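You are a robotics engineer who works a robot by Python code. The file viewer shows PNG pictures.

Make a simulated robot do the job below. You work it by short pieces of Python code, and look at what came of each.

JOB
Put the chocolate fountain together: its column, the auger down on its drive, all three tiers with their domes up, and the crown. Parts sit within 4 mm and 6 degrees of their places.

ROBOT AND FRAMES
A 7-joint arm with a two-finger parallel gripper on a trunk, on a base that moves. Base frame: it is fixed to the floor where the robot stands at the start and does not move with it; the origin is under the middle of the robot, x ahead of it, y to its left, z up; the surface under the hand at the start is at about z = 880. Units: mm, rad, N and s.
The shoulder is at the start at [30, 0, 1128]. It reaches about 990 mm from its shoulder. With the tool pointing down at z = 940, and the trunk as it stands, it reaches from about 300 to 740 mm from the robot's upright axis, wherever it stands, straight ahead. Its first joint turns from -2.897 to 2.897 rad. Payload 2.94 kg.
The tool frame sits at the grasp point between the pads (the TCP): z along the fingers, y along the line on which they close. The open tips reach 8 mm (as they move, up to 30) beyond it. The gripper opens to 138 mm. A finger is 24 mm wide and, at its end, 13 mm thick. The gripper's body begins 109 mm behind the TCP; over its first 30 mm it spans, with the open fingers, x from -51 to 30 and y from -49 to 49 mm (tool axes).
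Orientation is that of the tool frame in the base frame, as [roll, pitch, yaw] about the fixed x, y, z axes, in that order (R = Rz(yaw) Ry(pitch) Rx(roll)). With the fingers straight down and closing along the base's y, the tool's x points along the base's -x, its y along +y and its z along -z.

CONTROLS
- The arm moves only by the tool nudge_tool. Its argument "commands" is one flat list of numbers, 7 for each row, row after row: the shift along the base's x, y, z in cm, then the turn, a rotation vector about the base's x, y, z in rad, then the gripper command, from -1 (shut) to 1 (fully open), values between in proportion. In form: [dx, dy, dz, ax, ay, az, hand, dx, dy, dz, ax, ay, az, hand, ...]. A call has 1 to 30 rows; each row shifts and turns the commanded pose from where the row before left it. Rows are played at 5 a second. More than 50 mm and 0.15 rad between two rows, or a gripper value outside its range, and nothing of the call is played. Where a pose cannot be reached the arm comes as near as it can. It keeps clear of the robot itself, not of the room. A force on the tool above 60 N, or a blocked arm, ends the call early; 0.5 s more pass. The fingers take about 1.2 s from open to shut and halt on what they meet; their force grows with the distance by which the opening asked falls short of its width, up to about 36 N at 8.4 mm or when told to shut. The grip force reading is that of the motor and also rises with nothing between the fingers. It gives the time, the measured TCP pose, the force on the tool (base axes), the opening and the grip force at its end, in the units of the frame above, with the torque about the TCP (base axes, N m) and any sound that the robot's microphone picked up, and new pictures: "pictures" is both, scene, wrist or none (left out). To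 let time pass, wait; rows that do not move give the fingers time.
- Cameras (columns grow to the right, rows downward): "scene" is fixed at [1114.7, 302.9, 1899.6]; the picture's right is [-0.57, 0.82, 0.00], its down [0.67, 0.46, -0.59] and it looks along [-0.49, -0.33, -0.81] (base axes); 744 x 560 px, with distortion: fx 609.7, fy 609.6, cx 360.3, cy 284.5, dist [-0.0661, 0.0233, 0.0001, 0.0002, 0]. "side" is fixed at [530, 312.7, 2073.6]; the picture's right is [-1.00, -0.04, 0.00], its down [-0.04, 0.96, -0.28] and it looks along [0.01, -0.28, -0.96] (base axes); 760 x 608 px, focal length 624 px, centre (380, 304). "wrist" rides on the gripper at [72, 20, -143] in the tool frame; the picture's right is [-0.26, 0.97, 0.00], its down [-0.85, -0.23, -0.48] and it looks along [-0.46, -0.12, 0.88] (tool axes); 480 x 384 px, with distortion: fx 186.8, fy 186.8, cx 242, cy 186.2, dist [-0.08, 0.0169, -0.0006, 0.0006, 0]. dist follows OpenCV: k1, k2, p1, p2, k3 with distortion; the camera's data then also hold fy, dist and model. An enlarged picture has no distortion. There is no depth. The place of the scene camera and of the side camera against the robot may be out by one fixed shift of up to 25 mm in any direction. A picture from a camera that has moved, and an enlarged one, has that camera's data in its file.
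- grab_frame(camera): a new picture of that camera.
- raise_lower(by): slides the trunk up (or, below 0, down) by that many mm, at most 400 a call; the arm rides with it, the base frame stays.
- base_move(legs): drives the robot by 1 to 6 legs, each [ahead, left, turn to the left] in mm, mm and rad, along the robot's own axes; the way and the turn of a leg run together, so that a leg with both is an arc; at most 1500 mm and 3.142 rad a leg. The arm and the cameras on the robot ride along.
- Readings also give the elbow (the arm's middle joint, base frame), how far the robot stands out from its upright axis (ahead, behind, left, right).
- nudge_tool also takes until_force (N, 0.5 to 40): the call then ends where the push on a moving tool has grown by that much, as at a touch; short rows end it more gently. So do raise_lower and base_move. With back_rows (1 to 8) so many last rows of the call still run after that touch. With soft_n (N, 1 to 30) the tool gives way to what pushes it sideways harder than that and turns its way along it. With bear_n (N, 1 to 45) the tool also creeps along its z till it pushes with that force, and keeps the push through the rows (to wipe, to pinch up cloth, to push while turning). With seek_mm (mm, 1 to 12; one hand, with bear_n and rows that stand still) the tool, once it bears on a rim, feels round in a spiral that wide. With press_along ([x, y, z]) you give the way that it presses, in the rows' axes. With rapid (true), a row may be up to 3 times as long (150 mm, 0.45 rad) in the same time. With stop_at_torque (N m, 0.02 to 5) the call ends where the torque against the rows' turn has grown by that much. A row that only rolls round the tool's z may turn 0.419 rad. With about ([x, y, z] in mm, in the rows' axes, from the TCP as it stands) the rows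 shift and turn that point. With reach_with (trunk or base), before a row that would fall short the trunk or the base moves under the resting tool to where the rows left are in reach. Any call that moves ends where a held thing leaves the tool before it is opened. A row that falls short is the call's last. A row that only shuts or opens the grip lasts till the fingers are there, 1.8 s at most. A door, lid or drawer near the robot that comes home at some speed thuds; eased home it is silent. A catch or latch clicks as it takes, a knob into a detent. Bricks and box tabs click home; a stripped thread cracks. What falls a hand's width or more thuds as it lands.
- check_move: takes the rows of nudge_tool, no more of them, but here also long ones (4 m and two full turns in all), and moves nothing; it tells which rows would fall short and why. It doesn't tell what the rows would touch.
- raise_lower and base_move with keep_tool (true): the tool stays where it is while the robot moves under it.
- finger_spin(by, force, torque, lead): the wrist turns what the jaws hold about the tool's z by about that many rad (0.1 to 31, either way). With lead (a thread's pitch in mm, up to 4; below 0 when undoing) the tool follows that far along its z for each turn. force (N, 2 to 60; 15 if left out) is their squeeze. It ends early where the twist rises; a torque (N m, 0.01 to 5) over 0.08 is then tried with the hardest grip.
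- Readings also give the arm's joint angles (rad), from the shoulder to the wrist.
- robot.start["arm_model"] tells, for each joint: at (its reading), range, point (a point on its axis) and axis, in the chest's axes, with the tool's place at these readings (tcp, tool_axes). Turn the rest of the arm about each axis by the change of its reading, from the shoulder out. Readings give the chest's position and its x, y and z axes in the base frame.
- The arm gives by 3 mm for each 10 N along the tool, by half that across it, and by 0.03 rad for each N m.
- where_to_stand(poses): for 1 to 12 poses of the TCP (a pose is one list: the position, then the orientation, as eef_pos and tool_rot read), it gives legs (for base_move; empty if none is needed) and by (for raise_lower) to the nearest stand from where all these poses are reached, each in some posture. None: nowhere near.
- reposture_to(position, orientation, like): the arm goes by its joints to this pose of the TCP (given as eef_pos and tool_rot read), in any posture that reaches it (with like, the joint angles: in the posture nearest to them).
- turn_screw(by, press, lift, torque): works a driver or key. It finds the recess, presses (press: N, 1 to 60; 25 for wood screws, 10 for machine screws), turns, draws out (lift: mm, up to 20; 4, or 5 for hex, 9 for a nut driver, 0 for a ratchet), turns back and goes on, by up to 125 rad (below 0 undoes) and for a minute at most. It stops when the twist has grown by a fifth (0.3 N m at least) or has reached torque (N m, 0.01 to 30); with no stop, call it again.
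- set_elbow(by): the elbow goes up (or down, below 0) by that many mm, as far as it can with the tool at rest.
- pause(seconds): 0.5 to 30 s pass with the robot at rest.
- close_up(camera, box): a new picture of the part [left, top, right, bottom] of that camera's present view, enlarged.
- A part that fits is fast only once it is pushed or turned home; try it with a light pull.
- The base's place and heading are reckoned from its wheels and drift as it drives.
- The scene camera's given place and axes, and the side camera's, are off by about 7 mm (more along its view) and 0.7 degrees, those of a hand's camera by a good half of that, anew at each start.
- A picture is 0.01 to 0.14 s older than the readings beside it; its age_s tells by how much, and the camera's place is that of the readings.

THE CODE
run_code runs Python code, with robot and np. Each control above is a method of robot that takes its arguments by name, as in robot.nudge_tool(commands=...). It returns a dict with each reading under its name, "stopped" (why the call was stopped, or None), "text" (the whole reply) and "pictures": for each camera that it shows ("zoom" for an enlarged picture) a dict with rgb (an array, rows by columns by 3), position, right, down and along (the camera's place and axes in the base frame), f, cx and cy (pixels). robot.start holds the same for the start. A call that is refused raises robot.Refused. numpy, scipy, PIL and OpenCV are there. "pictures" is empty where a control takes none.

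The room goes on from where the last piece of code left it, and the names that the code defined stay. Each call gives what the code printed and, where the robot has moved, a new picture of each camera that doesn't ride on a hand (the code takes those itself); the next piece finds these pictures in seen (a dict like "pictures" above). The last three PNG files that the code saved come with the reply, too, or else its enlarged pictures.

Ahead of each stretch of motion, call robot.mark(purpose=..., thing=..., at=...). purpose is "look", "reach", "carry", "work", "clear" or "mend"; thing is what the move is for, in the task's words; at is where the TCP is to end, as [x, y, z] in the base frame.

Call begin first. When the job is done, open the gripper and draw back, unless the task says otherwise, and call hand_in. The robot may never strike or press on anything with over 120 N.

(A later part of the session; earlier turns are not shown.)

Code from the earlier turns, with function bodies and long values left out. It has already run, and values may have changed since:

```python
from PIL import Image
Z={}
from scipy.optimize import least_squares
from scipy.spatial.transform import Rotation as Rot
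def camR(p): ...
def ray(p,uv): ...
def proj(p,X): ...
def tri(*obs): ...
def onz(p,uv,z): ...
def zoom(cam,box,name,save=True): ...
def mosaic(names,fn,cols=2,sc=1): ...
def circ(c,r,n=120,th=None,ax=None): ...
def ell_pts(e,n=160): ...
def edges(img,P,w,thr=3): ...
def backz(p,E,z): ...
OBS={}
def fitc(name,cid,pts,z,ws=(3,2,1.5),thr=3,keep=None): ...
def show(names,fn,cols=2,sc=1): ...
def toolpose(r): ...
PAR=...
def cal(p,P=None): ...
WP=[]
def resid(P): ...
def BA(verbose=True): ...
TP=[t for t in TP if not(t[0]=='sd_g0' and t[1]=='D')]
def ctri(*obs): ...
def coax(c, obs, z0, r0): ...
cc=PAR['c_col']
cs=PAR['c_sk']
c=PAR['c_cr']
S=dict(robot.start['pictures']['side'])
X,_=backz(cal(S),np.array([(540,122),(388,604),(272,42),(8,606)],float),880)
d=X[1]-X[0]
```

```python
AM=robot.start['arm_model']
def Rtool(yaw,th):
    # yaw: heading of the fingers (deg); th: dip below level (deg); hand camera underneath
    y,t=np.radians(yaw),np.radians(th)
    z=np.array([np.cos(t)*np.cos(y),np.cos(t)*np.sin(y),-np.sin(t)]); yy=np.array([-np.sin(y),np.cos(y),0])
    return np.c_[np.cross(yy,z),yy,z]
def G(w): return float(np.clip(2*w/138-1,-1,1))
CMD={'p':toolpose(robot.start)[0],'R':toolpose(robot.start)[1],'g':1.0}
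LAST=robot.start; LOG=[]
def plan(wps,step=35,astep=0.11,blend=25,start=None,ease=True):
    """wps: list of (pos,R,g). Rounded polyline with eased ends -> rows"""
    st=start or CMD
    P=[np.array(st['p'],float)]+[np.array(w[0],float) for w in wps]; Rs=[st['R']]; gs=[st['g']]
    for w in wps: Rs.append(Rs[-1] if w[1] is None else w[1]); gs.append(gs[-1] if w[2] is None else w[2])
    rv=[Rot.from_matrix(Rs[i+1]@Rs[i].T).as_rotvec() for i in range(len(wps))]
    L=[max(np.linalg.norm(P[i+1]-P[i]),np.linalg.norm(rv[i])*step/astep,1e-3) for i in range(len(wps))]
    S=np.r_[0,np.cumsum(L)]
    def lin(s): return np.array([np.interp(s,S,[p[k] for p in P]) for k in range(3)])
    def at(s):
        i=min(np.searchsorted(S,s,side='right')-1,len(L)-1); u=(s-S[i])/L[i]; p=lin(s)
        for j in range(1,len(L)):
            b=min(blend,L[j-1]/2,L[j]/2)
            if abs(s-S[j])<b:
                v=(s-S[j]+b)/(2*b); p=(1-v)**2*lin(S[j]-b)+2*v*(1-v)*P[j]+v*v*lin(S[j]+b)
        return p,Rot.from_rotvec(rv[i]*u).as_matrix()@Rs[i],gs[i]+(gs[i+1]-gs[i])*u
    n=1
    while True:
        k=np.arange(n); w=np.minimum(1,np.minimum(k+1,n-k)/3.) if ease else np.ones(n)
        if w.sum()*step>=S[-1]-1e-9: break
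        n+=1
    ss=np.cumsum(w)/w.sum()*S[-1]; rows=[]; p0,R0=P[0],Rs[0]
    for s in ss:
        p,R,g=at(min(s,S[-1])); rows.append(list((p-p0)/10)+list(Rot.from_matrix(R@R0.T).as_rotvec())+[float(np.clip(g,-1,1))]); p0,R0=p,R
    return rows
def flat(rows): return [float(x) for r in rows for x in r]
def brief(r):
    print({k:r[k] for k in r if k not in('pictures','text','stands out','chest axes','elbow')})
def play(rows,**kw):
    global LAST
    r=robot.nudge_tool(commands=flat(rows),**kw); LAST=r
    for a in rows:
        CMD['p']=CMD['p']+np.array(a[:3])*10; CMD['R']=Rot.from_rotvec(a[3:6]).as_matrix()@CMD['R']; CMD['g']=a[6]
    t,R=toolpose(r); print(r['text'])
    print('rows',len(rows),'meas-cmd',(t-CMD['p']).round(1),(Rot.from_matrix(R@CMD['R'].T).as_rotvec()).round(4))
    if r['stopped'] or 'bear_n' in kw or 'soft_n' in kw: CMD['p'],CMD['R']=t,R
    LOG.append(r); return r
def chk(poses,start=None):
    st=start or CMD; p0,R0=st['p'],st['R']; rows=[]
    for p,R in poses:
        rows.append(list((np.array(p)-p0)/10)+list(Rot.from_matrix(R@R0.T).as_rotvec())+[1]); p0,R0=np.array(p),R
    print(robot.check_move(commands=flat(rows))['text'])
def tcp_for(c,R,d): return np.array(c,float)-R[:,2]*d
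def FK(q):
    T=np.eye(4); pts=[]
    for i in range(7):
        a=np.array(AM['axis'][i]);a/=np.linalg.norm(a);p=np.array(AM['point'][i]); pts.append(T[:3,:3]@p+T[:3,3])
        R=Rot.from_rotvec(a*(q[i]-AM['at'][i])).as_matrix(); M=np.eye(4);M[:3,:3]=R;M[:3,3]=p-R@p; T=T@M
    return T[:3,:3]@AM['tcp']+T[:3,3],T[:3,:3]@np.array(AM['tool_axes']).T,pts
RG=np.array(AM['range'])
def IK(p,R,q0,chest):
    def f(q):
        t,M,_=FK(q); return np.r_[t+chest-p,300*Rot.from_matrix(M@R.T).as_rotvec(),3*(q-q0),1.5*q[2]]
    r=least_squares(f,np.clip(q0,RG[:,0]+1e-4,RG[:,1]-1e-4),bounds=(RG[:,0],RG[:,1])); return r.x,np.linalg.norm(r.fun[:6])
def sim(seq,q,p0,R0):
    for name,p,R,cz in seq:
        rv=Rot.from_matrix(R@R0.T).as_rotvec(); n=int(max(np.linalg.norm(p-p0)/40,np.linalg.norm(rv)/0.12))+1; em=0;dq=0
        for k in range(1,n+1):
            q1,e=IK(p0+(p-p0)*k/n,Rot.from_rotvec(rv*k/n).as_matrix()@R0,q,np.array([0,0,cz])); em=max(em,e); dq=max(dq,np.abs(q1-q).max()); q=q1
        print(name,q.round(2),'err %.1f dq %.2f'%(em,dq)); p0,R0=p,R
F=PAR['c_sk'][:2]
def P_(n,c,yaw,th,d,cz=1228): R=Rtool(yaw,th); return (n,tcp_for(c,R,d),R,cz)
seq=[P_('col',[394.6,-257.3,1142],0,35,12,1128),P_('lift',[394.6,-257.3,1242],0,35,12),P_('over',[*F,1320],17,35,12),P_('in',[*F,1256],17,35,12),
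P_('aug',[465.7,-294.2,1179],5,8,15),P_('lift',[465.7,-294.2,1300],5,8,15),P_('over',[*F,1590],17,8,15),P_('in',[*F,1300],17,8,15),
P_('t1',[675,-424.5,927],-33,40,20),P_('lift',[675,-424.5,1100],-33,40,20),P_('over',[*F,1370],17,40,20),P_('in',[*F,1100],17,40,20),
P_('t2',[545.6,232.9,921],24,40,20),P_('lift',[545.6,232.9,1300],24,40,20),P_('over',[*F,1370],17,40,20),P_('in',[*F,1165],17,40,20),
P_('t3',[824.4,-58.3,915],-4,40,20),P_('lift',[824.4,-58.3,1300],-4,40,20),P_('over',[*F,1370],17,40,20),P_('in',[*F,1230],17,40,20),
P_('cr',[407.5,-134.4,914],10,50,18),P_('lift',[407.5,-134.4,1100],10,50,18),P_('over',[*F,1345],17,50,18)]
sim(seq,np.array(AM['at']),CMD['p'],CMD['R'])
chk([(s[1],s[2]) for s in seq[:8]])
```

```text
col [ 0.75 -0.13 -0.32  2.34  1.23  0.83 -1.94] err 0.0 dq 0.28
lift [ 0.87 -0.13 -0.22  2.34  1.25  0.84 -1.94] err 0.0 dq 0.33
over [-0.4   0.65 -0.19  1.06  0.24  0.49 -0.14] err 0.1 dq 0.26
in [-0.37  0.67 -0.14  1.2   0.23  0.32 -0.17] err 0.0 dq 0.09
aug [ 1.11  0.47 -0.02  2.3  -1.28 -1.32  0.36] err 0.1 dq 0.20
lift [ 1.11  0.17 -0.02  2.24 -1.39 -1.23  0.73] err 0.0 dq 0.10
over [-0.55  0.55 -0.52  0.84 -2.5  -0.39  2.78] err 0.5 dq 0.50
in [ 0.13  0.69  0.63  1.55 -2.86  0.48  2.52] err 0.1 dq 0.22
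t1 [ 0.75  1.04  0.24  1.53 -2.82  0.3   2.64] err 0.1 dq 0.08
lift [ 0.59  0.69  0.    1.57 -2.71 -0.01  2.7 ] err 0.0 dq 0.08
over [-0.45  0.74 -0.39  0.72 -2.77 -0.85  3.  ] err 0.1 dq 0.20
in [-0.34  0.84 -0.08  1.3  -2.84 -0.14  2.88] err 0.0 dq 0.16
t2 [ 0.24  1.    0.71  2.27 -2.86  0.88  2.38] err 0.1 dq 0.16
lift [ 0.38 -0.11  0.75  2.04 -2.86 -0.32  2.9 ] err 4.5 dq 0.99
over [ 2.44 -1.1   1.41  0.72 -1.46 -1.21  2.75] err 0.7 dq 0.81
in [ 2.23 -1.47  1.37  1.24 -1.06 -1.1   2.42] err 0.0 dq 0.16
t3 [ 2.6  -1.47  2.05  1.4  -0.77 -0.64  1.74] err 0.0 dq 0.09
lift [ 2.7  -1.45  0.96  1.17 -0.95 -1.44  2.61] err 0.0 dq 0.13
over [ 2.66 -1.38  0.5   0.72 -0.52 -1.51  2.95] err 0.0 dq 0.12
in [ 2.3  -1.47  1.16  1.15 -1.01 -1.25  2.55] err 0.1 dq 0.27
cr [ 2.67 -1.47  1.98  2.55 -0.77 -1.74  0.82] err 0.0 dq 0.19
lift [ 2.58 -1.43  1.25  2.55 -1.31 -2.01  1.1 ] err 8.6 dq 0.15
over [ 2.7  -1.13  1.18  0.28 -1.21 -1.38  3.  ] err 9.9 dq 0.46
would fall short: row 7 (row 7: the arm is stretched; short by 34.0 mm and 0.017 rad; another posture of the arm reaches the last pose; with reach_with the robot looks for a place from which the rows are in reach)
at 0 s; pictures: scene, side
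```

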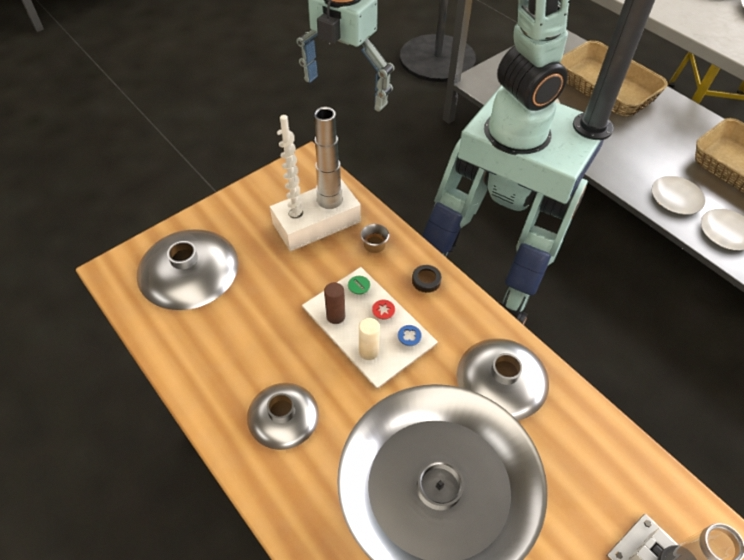

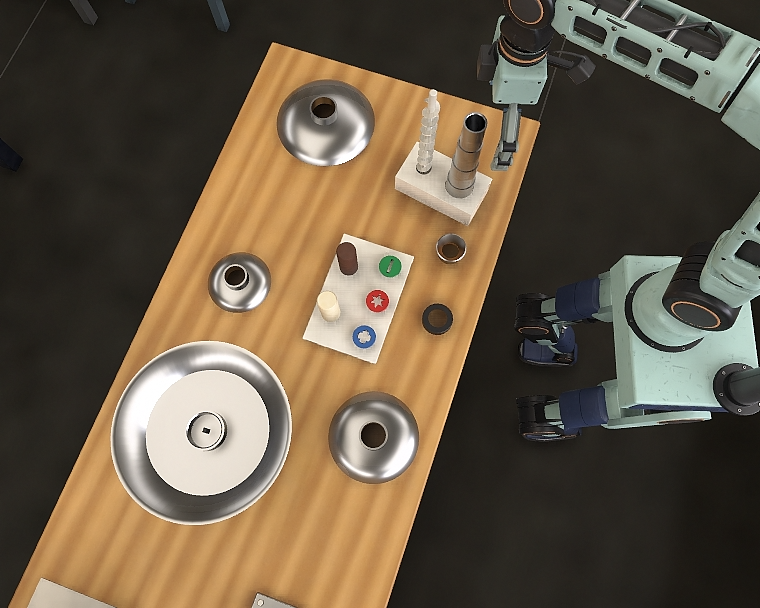

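```python
R=Rtool(0,35); p=tcp_for([394.6,-257.3,1142],R,12)
robot.mark(purpose='reach',thing='column',at=[float(x) for x in p])
rows=plan([(p,R,G(70))],astep=0.14)
r=play(rows,pictures='wrist')
def zoom(cam,box,name,save=False):
    r=robot.close_up(camera=cam,box=[int(round(b)) for b in box])
    p=r['pictures']['zoom']; p['cam']=cam; p['tool']=toolpose(LAST); Z[name]=p
    if save: Image.fromarray(p['rgb']).save(name+'.png')
    return p
FULL={'scene':dict(robot.start['pictures']['scene'],cam='scene'),'side':dict(robot.start['pictures']['side'],cam='side')}
def wrist(name,save=True):
    p=robot.grab_frame(camera='wrist')['pictures']['wrist']; p['cam']='wrist'; p['tool']=toolpose(LAST); Z[name]=p; FULL['wrist']=p
    if save: Image.fromarray(p['rgb']).resize((960,768),Image.LANCZOS).save(name+'.png')
    t,R=p['tool']; print('mount',R.T@(p['position']-t),(camR(p)@R).ravel().round(4)); return p
def zat(cam,X,name,k=6,save=False):
    p=FULL[cam]; u=proj(cal(p),X)[0]; h,w=p['rgb'].shape[:2]; a,b=w/k/2,h/k/2
    u=np.clip(u,[a,b],[w-a,h-b]); return zoom(cam,[u[0]-a,u[1]-b,u[0]+a,u[1]+b],name,save)
t,R0=Z['w0']['tool']; print('mount0',R0.T@(Z['w0']['position']-t),(camR(Z['w0'])@R0).ravel().round(4))
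wrist('w1')
zat('scene',p-R[:,2]*20,'sc_g1',save=True); zat('side',p-R[:,2]*30,'sd_g1',save=True);
```

```text
t: 3.5
eef_pos: [386.7, -257.1, 1149.3]
tool_rot: [3.141, 0.963, -3.141]
wrist_force: [-0.3, 0.0, 0.0]
torque: [0.01, 0.02, 0.02]
grip_width: 69.6
grip_force: 0.1
joint angles: [-0.471, -0.642, -1.218, 2.344, 0.29, 0.361, -1.134]
elbow: [-143.9, -123.3, 1424.5]
joints allow a turn about the tool's z of: [2.443, -3.142]
trunk travel left (down, up): [-348.0, 105.0]
robot x, y, heading: [1.0, -1.4, -0.003]
stands out: [416.0, 283.0, 283.0, 315.0]
chest position: [0.2, -1.0, 1127.7]
chest axes: [[1.0, 0.0, 0.0001], [0.0, 1.0, 0.0004], [-0.0001, -0.0004, 1.0]]
rows 9 meas-cmd [1.9 0.2 0.4] [ 0.    -0.003  0.001]
mount0 [  72.211   18.543 -143.989] [-0.262  0.965  0.001 -0.849 -0.23  -0.475 -0.459 -0.126  0.88 ]
mount [  72.533   18.28  -144.182] [-0.262  0.965  0.    -0.849 -0.231 -0.476 -0.459 -0.125  0.88 ]
at 4 s; pictures: scene, side, w1.png, sc_g1.png, sd_g1.png
```

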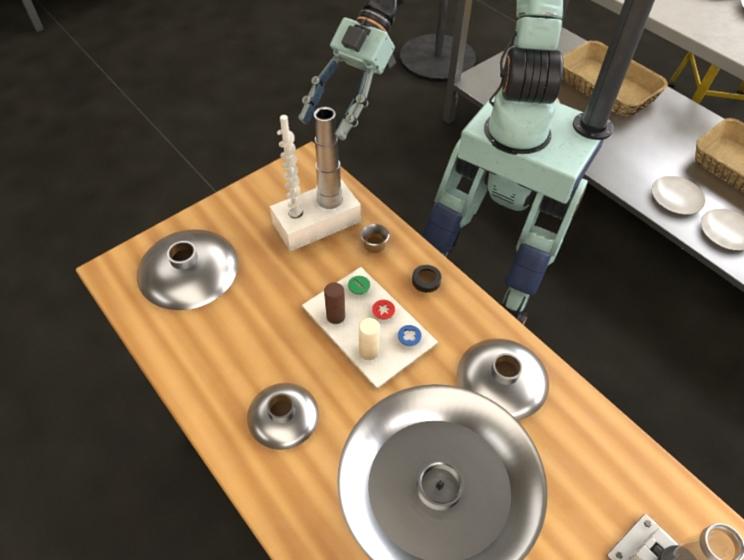

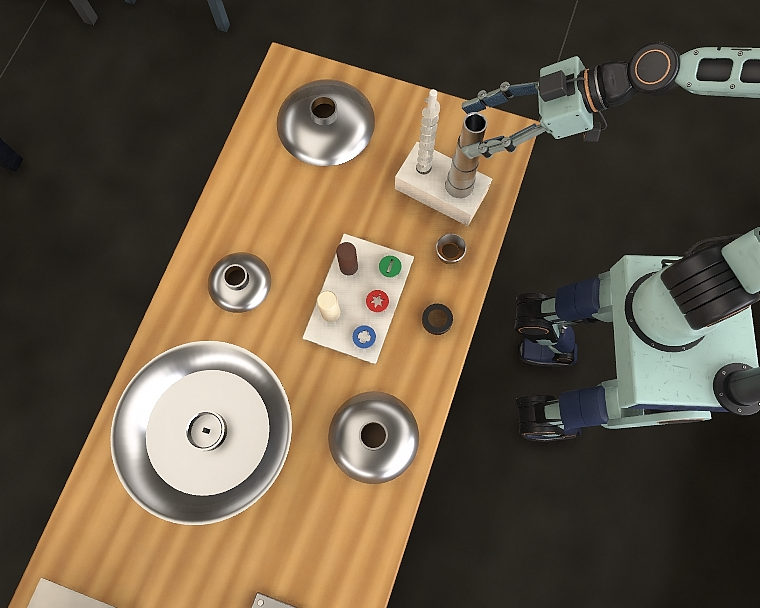

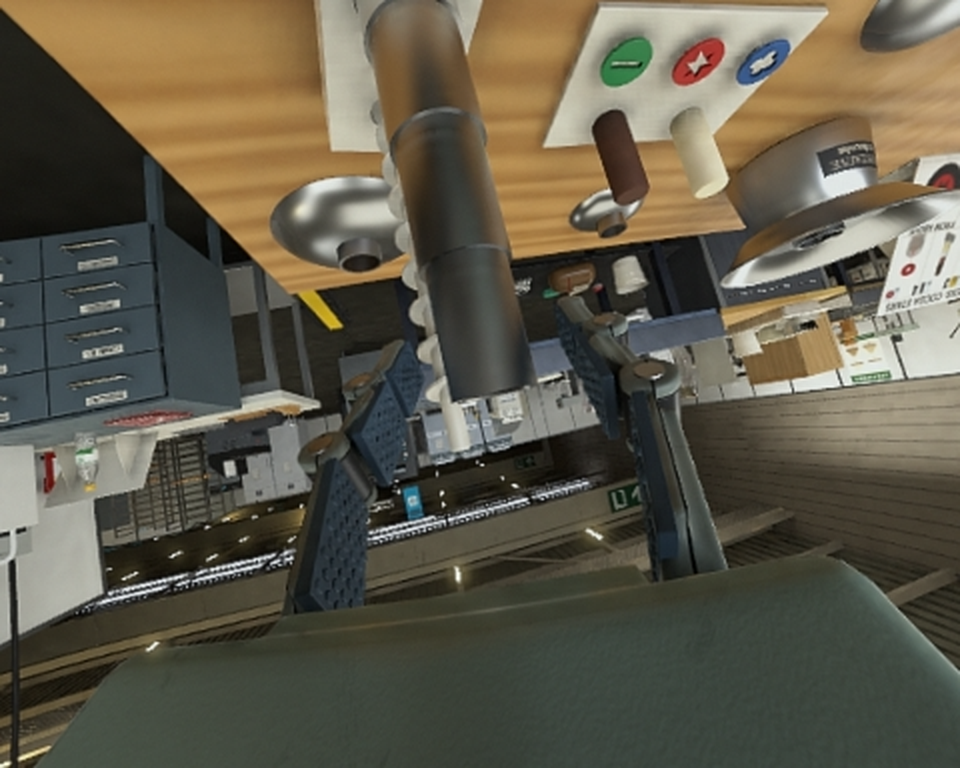

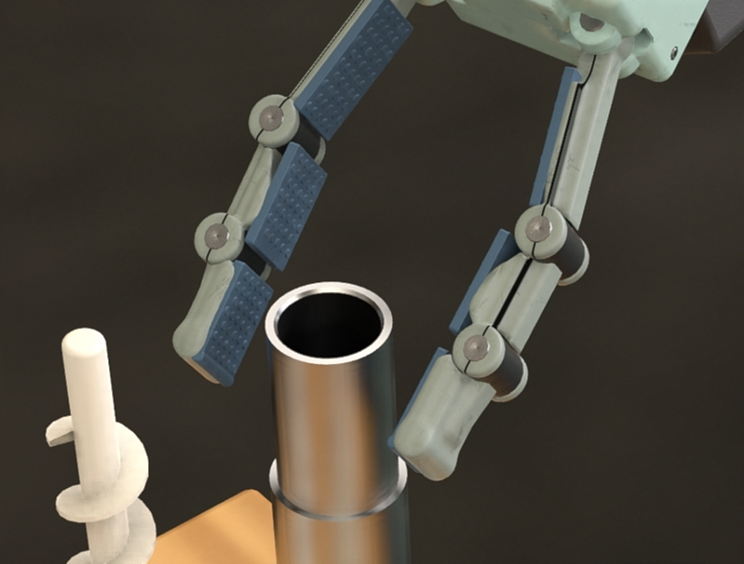

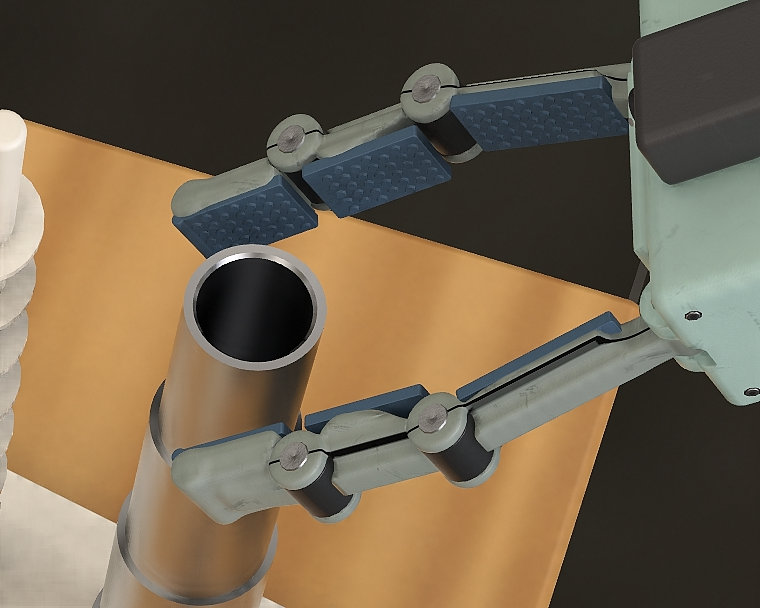

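```python
def auto(name,cid,c=None,r=None,ws=(5,3,2,1.5),thr=3,keep=None):
    c=PAR['c_'+cid[:-1]] if c is None else c; r=PAR['r_'+cid][0] if r is None else r
    return fitc(name,cid,proj(cal(name),circ(c,r,12)),c[2],ws,thr,keep)
zat('wrist',PAR['c_t1'],'w1_t1');zat('wrist',PAR['c_t3'],'w1_t3');zat('wrist',PAR['c_sk'],'w1_sk')
t,R=toolpose(LAST)
zat('wrist',t+R@[13,-50,-35],'w1_L',5);zat('wrist',t+R@[13,50,-35],'w1_R',5);zat('wrist',PAR['c_col']+[0,0,5],'w1_c',5)
for n,c in [('w1_t1','t1i'),('w1_t3','t3i')]: auto(n,c)
mosaic(['w1_L','w1_R','w1_c','w1_sk'],'m1.png')
show(['w1_t1','w1_t3'],'m2.png')
zoom('wrist',[400,50,480,170],'w1_card'); Image.fromarray(Z['w1_card']['rgb'][::-1,::-1]).resize((960,768),Image.LANCZOS).save('m3.png')
```

```text
w1_t1 t1i [ 668.726 -422.43    26.347] n 100 rms 0.62
w1_t3 t3i [814.259 -60.165  21.397] n 102 rms 0.61
at 4 s; pictures: m1.png, m2.png, m3.png
```

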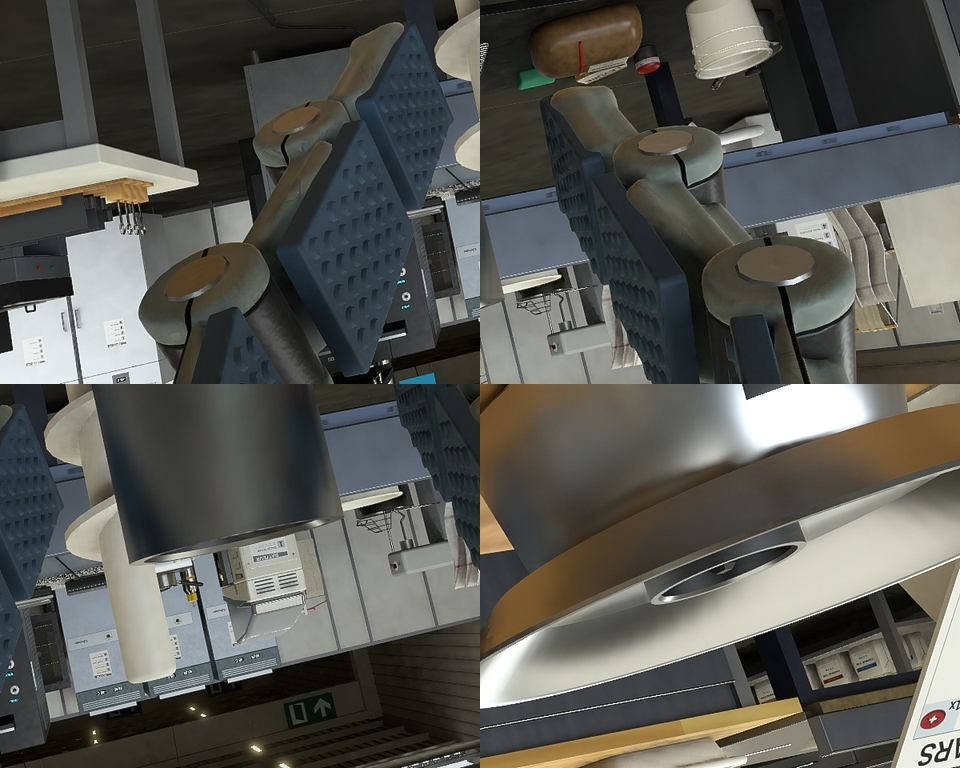

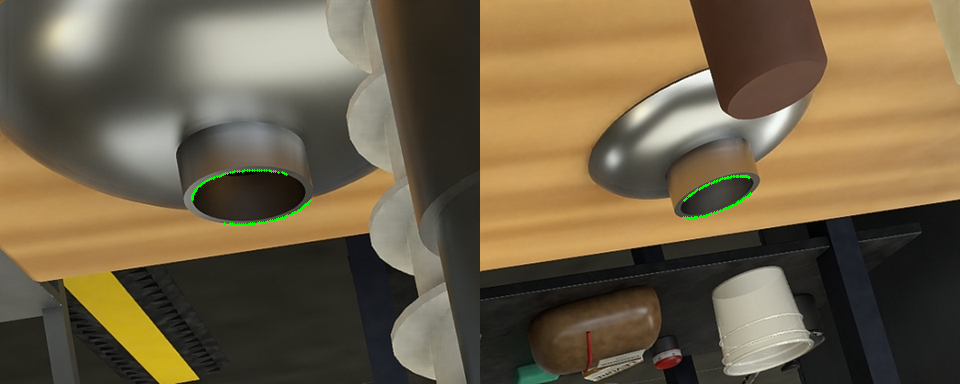

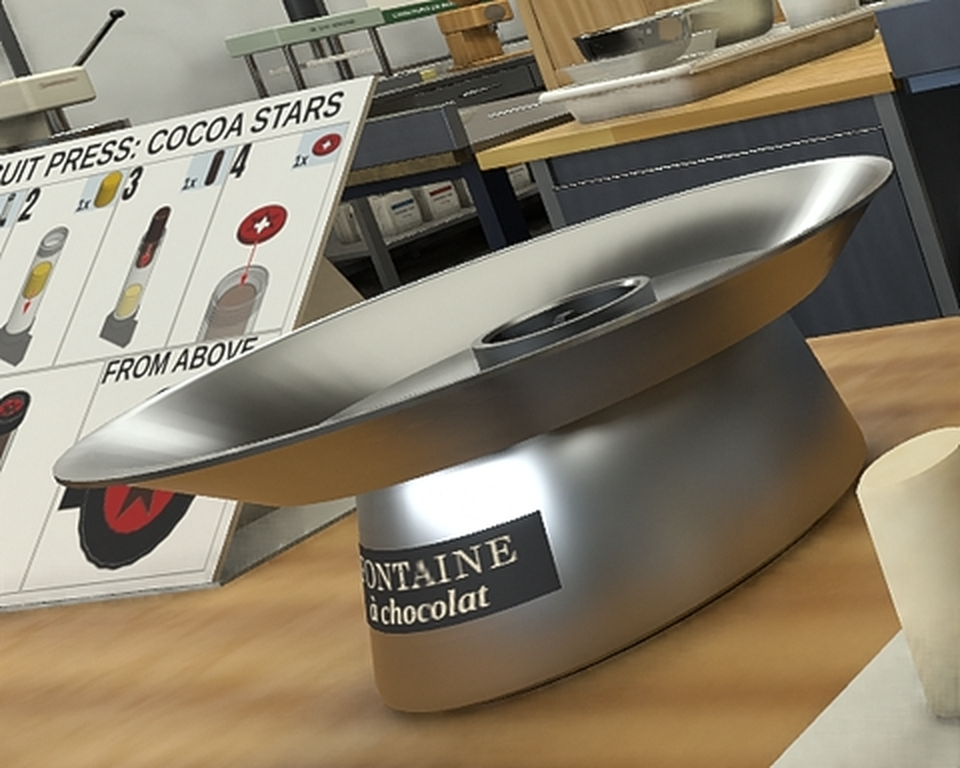

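```python
fitc('w1_t1','t1i',[(192,199),(306,191),(247,170),(250,221)],937,ws=(1.5,1.2))
fitc('w1_t3','t3i',[(201,207),(274,183),(255,176),(220,214)],925,ws=(1.5,1.2))
fitc('w1_sk','sko',[(179,215),(318,162),(255,172),(245,205)],1021,ws=(1.5,1.2))
TP+=[('sc_g1','P1',-1,-1,(271,118)),('sc_g1','D1',-1,-1,(217,236)),('sc_g1','P1',-1,1,(539,229)),('sc_g1','D1',-1,1,(477,347)),
('sd_g1','P1',-1,-1,(426,88)),('sd_g1','D1',-1,-1,(291,138)),('sd_g1','P1',-1,1,(433,418)),('sd_g1','D1',-1,1,(294,455)),
('w1_L','D1',1,-1,(295,120)),('w1_L','P1',1,-1,(197,276)),('w1_R','D1',1,1,(185,141)),('w1_R','P1',1,1,(296,264)),
('sd_g1','s1',1,1,(693,316)),('sc_g1','s1',1,1,(675,53))]
PAR['P1']=np.array([13,50,-55.]);PAR['D1']=np.array([13,49,-14.])
PAR['augtop']=np.array([465.7,-294.1,1188.3])
WP+=[('sc_col6','augtop',(86,285)),('sd_col6','augtop',(201,136)),('w_aug','augtop',(237,296)),('w1_c','augtop',(150,296))]
r=BA()
for n,i,sx,sy,uv in TP:
    t,R=Z[n]['tool']; print(n,i,(proj(cal(n),t+R@(PAR[i]*[sx,sy,1]))[0]-uv).round(1),end='; ')
print([ (proj(cal(n),PAR[i])[0]-uv).round(1) for n,i,uv in WP])
show(['w1_t1','w1_t3','w1_sk'],'m2.png',3)
t,R=toolpose(LAST)
for nm,a,b in [('tip',(195,355),(173,218)),('padback',(240,262),(281,176))]:
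    X,e=ctri(('sc_g1',a),('sd_g1',b)); print(nm,R.T@(X-t),e)
print('col in tool',R.T@(PAR['c_col']-[0,0,22]-t))
```

```text
w1_t1 t1i [ 667.375 -422.733   24.714] n 160 rms 0.21
w1_t3 t3i [811.772 -60.647  19.661] n 128 rms 0.21
w1_sk sko [812.311 237.586  30.835] n 35 rms 0.76
rms 1.4930266345455332
scene [  0.417   1.524   4.908   3.12   -8.023 -13.163] +- [3.6 4.  6.2 1.  0.7 0.6]
side [ 1.009 -1.435  0.804  5.569  3.615  0.283] +- [3.9 3.6 6.3 0.6 1.1 0.5]
wrist [ 0.412 -0.565  4.632 -2.076 -0.564  0.464] +- [0.2 0.2 0.9 1.1 0.5 0.4]
shift [ -5.321  -5.479 -20.028] +- [4.2 4.4 6.4]
P [ 12.732  83.892 -70.263] +- [0.3 0.5 0.5]
D [ 13.177  82.587 -30.678] +- [0.4 0.5 0.5]
s1 [ -21.05    47.805 -123.962] +- [0.4 0.5 0.7]
s2 [  20.569   47.676 -124.258] +- [0.5 0.6 0.9]
c_t1 [ 672.207 -422.344  935.092] +- [1.2 0.8 1.1]
c_t2 [542.481 229.818 929.269] +- [0.6 1.9 1.1]
c_t3 [819.707 -58.727 921.865] +- [1.7 0.8 1.2]
c_cr [ 406.096 -134.951  913.818] +- [0.4 0.4 1.1]
c_col [ 394.137 -256.956 1160.908] +- [0.1 0.2 0.2]
c_sk [ 817.006  238.781 1018.521] +- [1.7 2.  0.9]
r_t1i [24.742] +- [0.1]
r_t1o [28.386] +- [0.1]
r_t2i [22.304] +- [0.1]
r_t2o [25.892] +- [0.1]
r_t3i [19.848] +- [0.1]
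r_t3o [23.396] +- [0.1]
r_cro [29.382] +- [0.1]
r_colo [19.423] +- [0.1]
r_sko [29.405] +- [0.1]
P1 [ 13.445  49.569 -51.129] +- [0.3 0.3 0.3]
D1 [ 13.57   48.562 -11.532] +- [0.3 0.3 0.3]
augtop [ 464.81  -293.393 1184.747] +- [0.4 0.4 0.4]
sc_g0 P [-0. -1.]; sc_g0 D [ 0.5 -0.9]; sc_g0 P [1.2 0.6]; sc_g0 D [-0.3  1.1]; w_gL0 D [-1.  -1.3]; w_gL0 P [-0. -0.]; w_gR0 D [-0.1  1.3]; w_gR0 P [-0.7  0.7]; sd_g0 P [-1.3 -0.4]; sd_g0 s1 [-0.   0.1]; sd_g0 s2 [0. 0.]; sc_g0 s1 [ 0.7 -0.8]; sc_g0 s2 [-0. -0.]; sc_g1 P1 [ 0.7 -0.8]; sc_g1 D1 [-0.2 -1.6]; sc_g1 P1 [-0.3 -0.6]; sc_g1 D1 [-0.8 -0.4]; sd_g1 P1 [-0.5  0.7]; sd_g1 D1 [-0.2  0.2]; sd_g1 P1 [-1.4  0.6]; sd_g1 D1 [-1.   0.4]; w1_L D1 [ 0.6 -0.3]; w1_L P1 [-0.5 -0. ]; w1_R D1 [1. 2.]; w1_R P1 [0.5 0.8]; sd_g1 s1 [-0.9  2.6]; sc_g1 s1 [-38.4 -59.1]; [array([-0. , -0.8]), array([0.4, 0.3]), array([-0.8,  1. ]), array([ 0.8, -3.9])]
tip [-12.965 -36.831  24.919] [0.2, 0.2]
padback [-10.912 -39.096  -7.277] [0.5, 0.5]
col in tool [ 4.284  0.133 12.04 ]
at 4 s; pictures: m2.png
```

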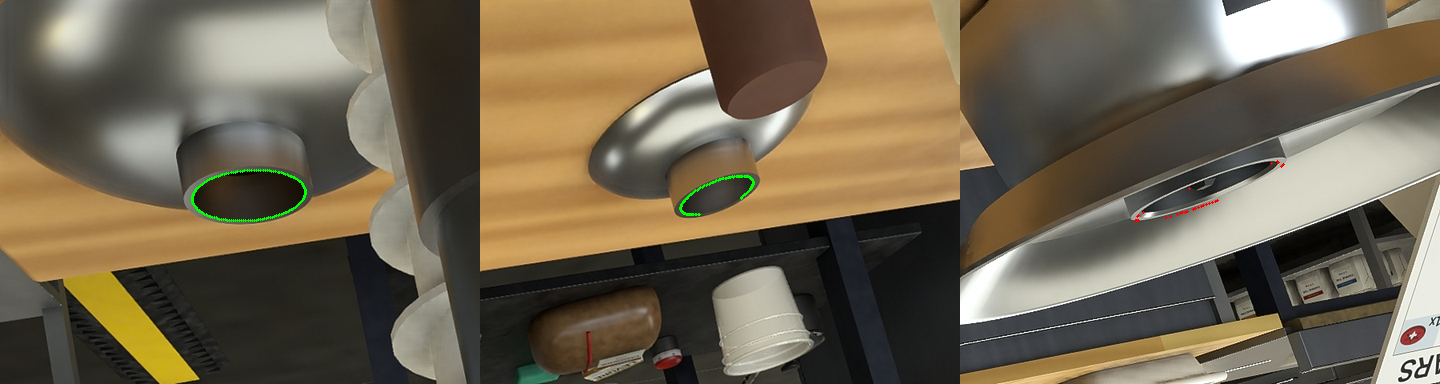

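```python
TP=[t for t in TP if not(t[0]=='sc_g1' and t[1]=='s1')]; del OBS[('w1_sk','sko')]; WP=WP[:3]
BA(False); print({k:PAR[k].round(1) for k in PAR if k[:2]=='c_'})
robot.mark(purpose='reach',thing='column',at=[float(x) for x in CMD['p']])
r=play([[0,0,0,0,0,0,-1]])
assert 33<r['grip_width']<42
robot.mark(purpose='carry',thing='column',at=[float(x) for x in CMD['p']+[0,0,100]])
r=robot.raise_lower(by=100); LAST=r; print(r['text']); CMD['p']=CMD['p']+[0,0,100]
zat('scene',[394,-257,1010],'sc_c2',save=True); zat('side',[394,-257,1050],'sd_c2',save=True)
zat('scene',[394,-257,1240],'sc_g2',save=True); zat('side',[384,-257,1250],'sd_g2');
```

```text
{'c_t1': array([ 674. , -423.7,  935.3]), 'c_t2': array([544.7, 230.5, 927.8]), 'c_t3': array([822.4, -59.1, 922.2]), 'c_cr': array([ 407.5, -135.2,  912.7]), 'c_col': array([ 394.6, -257.1, 1160.7]), 'c_sk': array([ 819.8,  239.3, 1018. ])}
t: 4.7
eef_pos: [386.6, -256.8, 1149.5]
tool_rot: [-3.14, 0.962, -3.141]
wrist_force: [0.9, 0.0, 1.3]
mean force: [-0.04, -0.02, 0.04]
torque: [0.01, 0.0, -0.02]
grip_width: 38.3
grip_force: 34.7
joint angles: [-0.469, -0.641, -1.216, 2.344, 0.29, 0.361, -1.133]
elbow: [-143.9, -123.3, 1424.5]
joints allow a turn about the tool's z of: [2.443, -3.142]
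trunk travel left (down, up): [-348.0, 105.0]
robot x, y, heading: [1.0, -1.4, -0.003]
stands out: [417.0, 283.0, 283.0, 308.0]
chest position: [0.3, -0.7, 1127.7]
chest axes: [[1.0, 0.0, 0.0], [0.0, 1.0, 0.0], [0.0, 0.0, 1.0]]
rows 1 meas-cmd [1.8 0.5 0.6] [-0.001 -0.002 -0.001]
t: 6.5
eef_pos: [385.2, -256.7, 1249.4]
tool_rot: [-3.142, 0.96, 3.141]
wrist_force: [-0.5, -0.1, -3.8]
torque: [-0.01, 0.06, -0.01]
grip_width: 38.3
grip_force: 35.0
joint angles: [-0.464, -0.637, -1.215, 2.344, 0.3, 0.365, -1.141]
elbow: [-137.9, -121.3, 1523.7]
trunk travel left (down, up): [-448.0, 5.0]
robot x, y, heading: [1.0, -1.4, -0.003]
stands out: [417.0, 283.0, 283.0, 308.0]
chest position: [0.9, 0.2, 1228.4]
chest axes: [[1.0, 0.0, -0.0002], [0.0, 1.0, 0.0001], [0.0002, -0.0001, 1.0]]
at 6 s; pictures: scene, side, sc_c2.png, sd_c2.png, sc_g2.png
```

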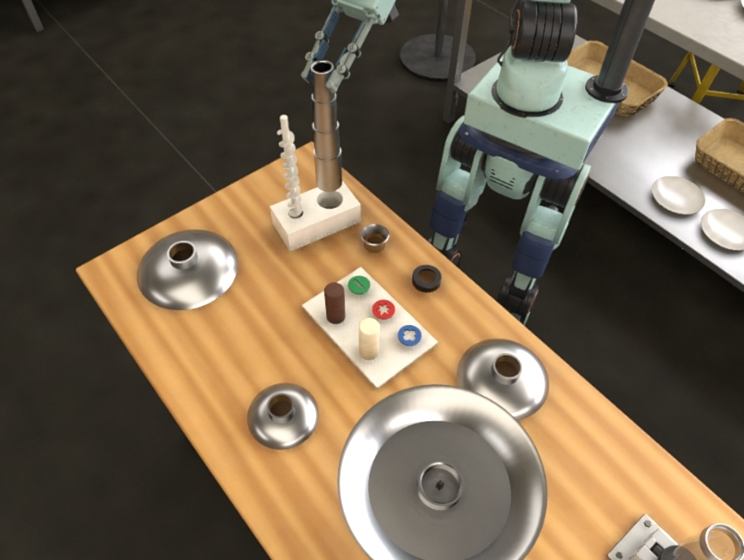

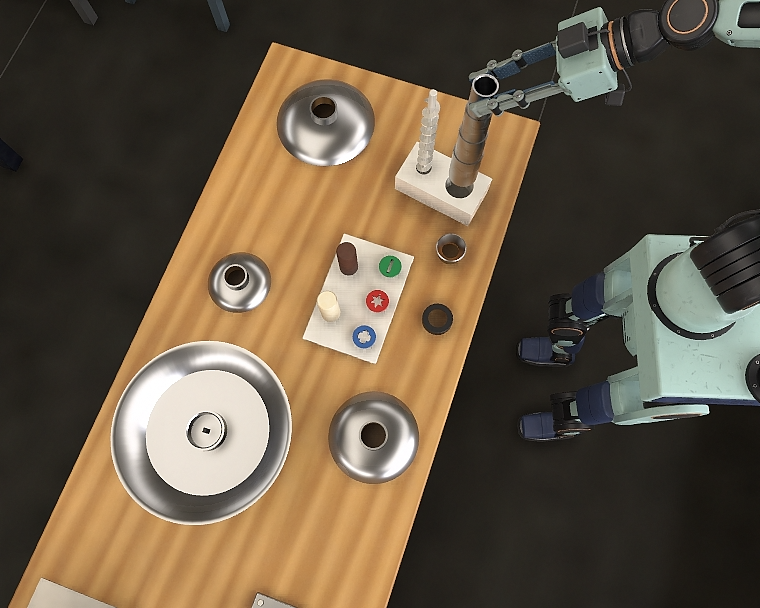

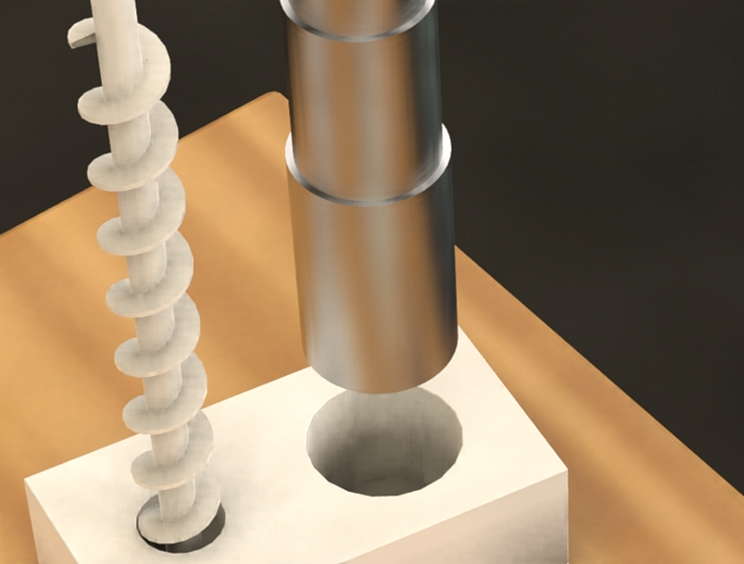

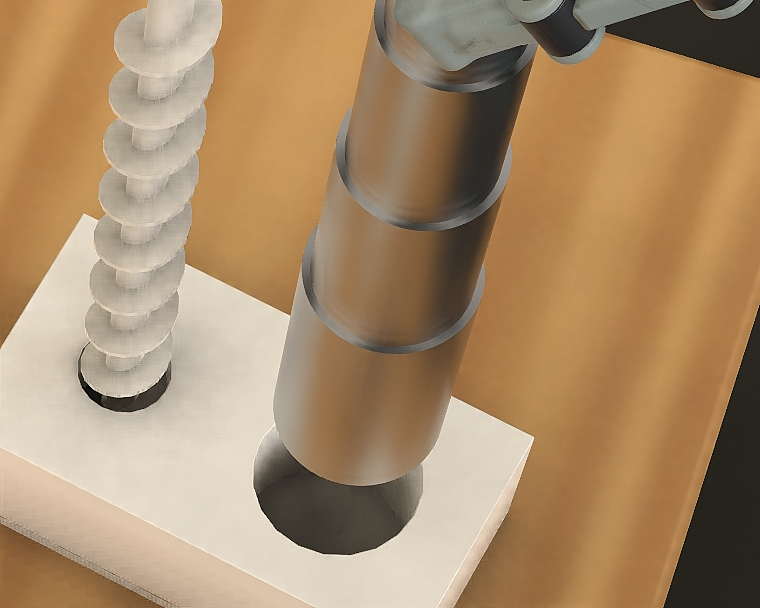

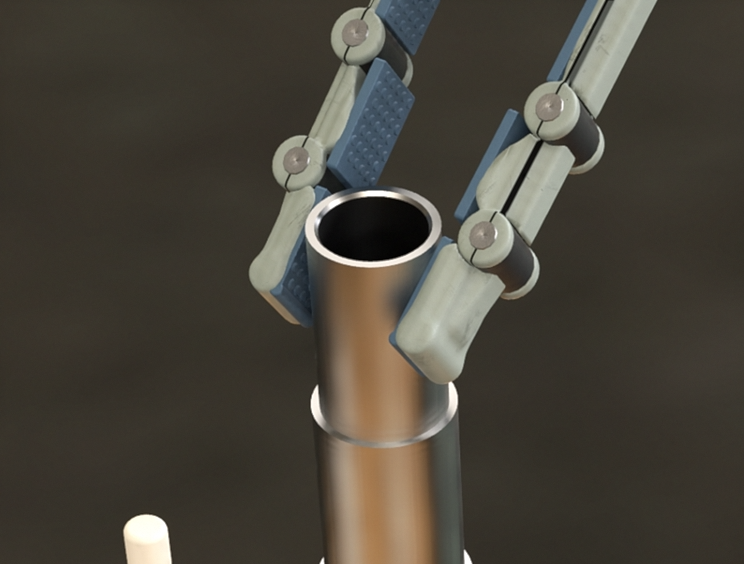

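```python
def stereo(obs,c0,r0,fixr=False,tilt=False):
    # obs: list of (picture, cid); fit a level (or tilted) circle
    def f(q):
        o=[]; n=np.array([q[4],q[5],1.]) if tilt else np.array([0,0,1.]); 
        for nm,cid in obs:
            p=cal(nm);E=OBS[(nm,cid)]
            d=np.c_[(E[:,0]-p['cx'])/p['f'],(E[:,1]-p['cy'])/p['f'],np.ones(len(E))]@camR(p)
            t=((q[:3]-p['position'])@n)/(d@n); X=p['position']+d*t[:,None]
            o.append((np.linalg.norm(X-q[:3],axis=1)-(r0 if fixr else q[3]))*p['f']/t)
        return np.concatenate(o+[1e-3*(q[3:]-[r0,0,0])])
    r=least_squares(f,np.r_[c0,r0,0,0],loss='cauchy',f_scale=0.7,x_scale=[1,1,1,1,.02,.02])
    print('  stereo',obs[0][1],r.x[:4].round(2),r.x[4:].round(4) if tilt else '','rms %.2f'%np.sqrt((r.fun**2).mean())); return r.x
c0=np.array([393.3,-256.9,1260.6])
fitc('sc_g2','top',[(305,228),(442,227),(373,187),(373,268)],1260); auto('sd_g2','top',c0,19.5)
top=stereo([('sc_g2','top'),('sd_g2','top')],c0,19.5)
fitc('sc_c2','bot',[(305,352),(382,394),(456,350),(330,380)],985,keep=lambda E:E[:,1]>350,thr=1.5)
fitc('sd_c2','bot',[(274,415),(355,486),(437,430),(300,466)],985,keep=lambda E:E[:,1]>425,thr=1.5)
bot=stereo([('sc_c2','bot'),('sd_c2','bot')],[394,-257,985],27)
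bot=stereo([('sc_c2','bot'),('sd_c2','bot')],[394,-257,985],27,True)
show(['sc_g2','sd_g2','sc_c2','sd_c2'],'m1.png')
```

```text
sc_g2 top [ 375.253 -288.02    20.406] n 157 rms 0.30
sd_g2 top [ 392.918 -270.856   20.045] n 160 rms 0.21
  stereo top [ 393.84 -256.88 1259.89   19.5 ]  rms 0.38
sc_c2 bot [ 382.8   -280.613   27.543] n 67 rms 0.19
sd_c2 bot [ 392.108 -268.611   27.505] n 68 rms 0.14
  stereo bot [ 394.02 -256.77  985.72   27.1 ]  rms 0.39
  stereo bot [ 394.   -256.74  985.58   27.  ]  rms 0.41
at 6 s; pictures: m1.png
```

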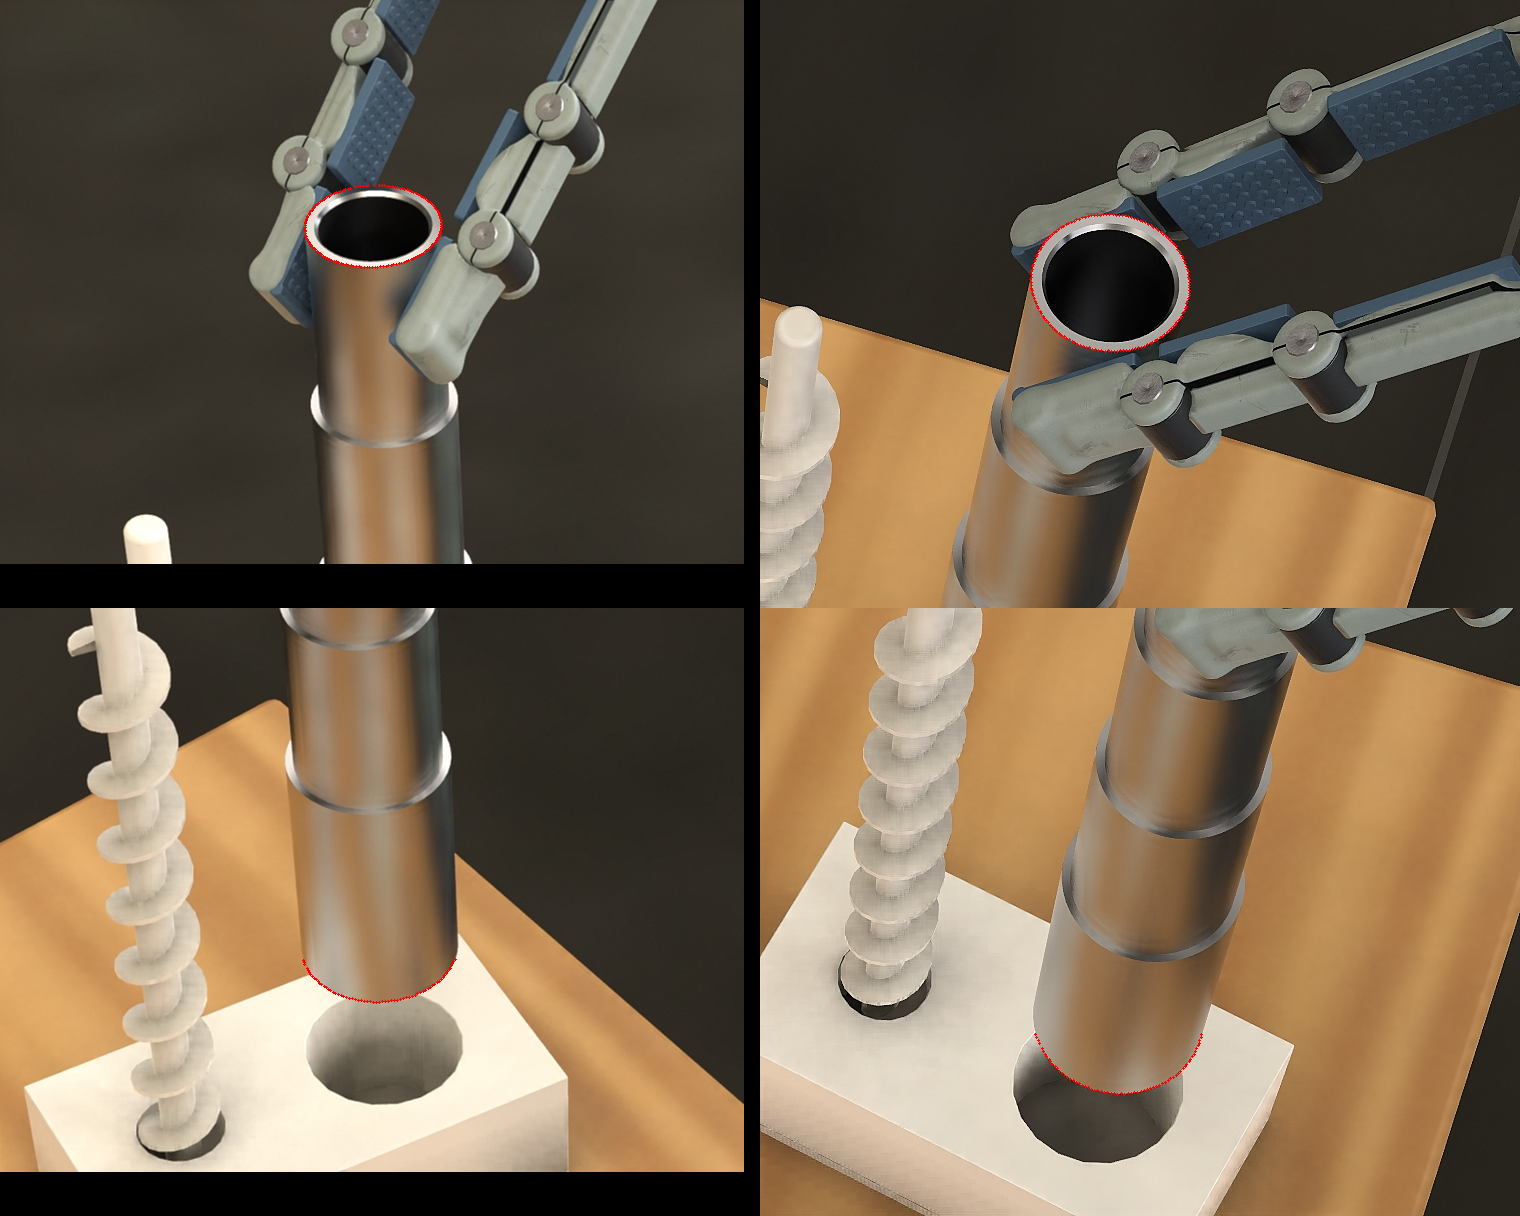

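```python
TP+=[('sc_g2','P2',-1,-1,(355,32)),('sc_g2','D2',-1,-1,(296,160)),('sc_g2','P2',-1,1,(549,106)),('sc_g2','D2',-1,1,(483,234)),
('sd_g2','P2',-1,-1,(535,96)),('sd_g2','D2',-1,-1,(382,157)),('sd_g2','P2',-1,1,(542,339)),('sd_g2','D2',-1,1,(387,388))]
PAR['P2']=np.array([13,34,-49.]);PAR['D2']=np.array([13,33,-9.])
BA(False); SK=PAR['c_sk'].copy(); print(SK)
top=stereo([('sc_g2','top'),('sd_g2','top')],c0,19.5); bot=stereo([('sc_c2','bot'),('sd_c2','bot')],[394,-257,985],27,True)
t,R=toolpose(LAST); botT=R.T@(bot[:3]-t); topT=R.T@(top[:3]-t); print(botT,topT)
R=Rtool(17,35)
pe=SK+[0,0,12]-R@botT
dirn=(pe-CMD['p'])*[1,1,0]; dirn/=np.linalg.norm(dirn)
w1=pe-dirn*230+[0,0,38]; w2=pe-dirn*60+[0,0,38]
rows=plan([(w1,Rtool(11,35),None),(w2,Rtool(15.5,35),None),(pe,R,None)],step=42,blend=60)
print(robot.check_move(commands=flat(rows))['text'])
robot.mark(purpose='carry',thing='column',at=[float(x) for x in pe-[0,0,32]])
r=play(rows)
t,R=toolpose(LAST)
zat('scene',SK+[0,0,30],'sc_c3'); zat('side',SK+[0,0,30],'sd_c3'); zat('scene',t,'sc_g3'); zat('side',t,'sd_g3')
mosaic(['sc_c3','sd_c3','sc_g3','sd_g3'],'m1.png')
```

```text
[ 819.824  239.27  1018.037]
  stereo top [ 393.84 -256.88 1259.88   19.5 ]  rms 0.36
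  stereo bot [ 394.   -256.74  985.61   27.  ]  rms 0.40
[211.049  -0.097 158.502] [-13.543  -0.176   1.062]
every row is in reach
t: 10.5
eef_pos: [811.8, 236.8, 1294.5]
tool_rot: [-3.136, 0.959, -2.848]
wrist_force: [-0.6, -0.1, -1.0]
torque: [-0.03, -0.01, 0.03]
grip_width: 0.0
grip_force: 11.2
joint angles: [-0.717, 0.768, -0.801, 1.141, 1.002, 0.541, -0.588]
elbow: [250.0, 159.1, 1471.1]
joints allow a turn about the tool's z of: [3.665, -3.665]
trunk travel left (down, up): [-448.0, 5.0]
robot x, y, heading: [1.0, -1.4, -0.003]
stands out: [843.0, 283.0, 283.0, 283.0]
chest position: [0.9, 0.4, 1227.9]
chest axes: [[1.0, 0.0, -0.0002], [0.0, 1.0, -0.0002], [0.0002, 0.0002, 1.0]]
stopped in row 18: the held thing left the tool; the commanded pose is now the measured one
rows 18 meas-cmd [0.4 0.  0.7] [-0.003 -0.    -0.008]
at 11 s; pictures: scene, side, m1.png
```

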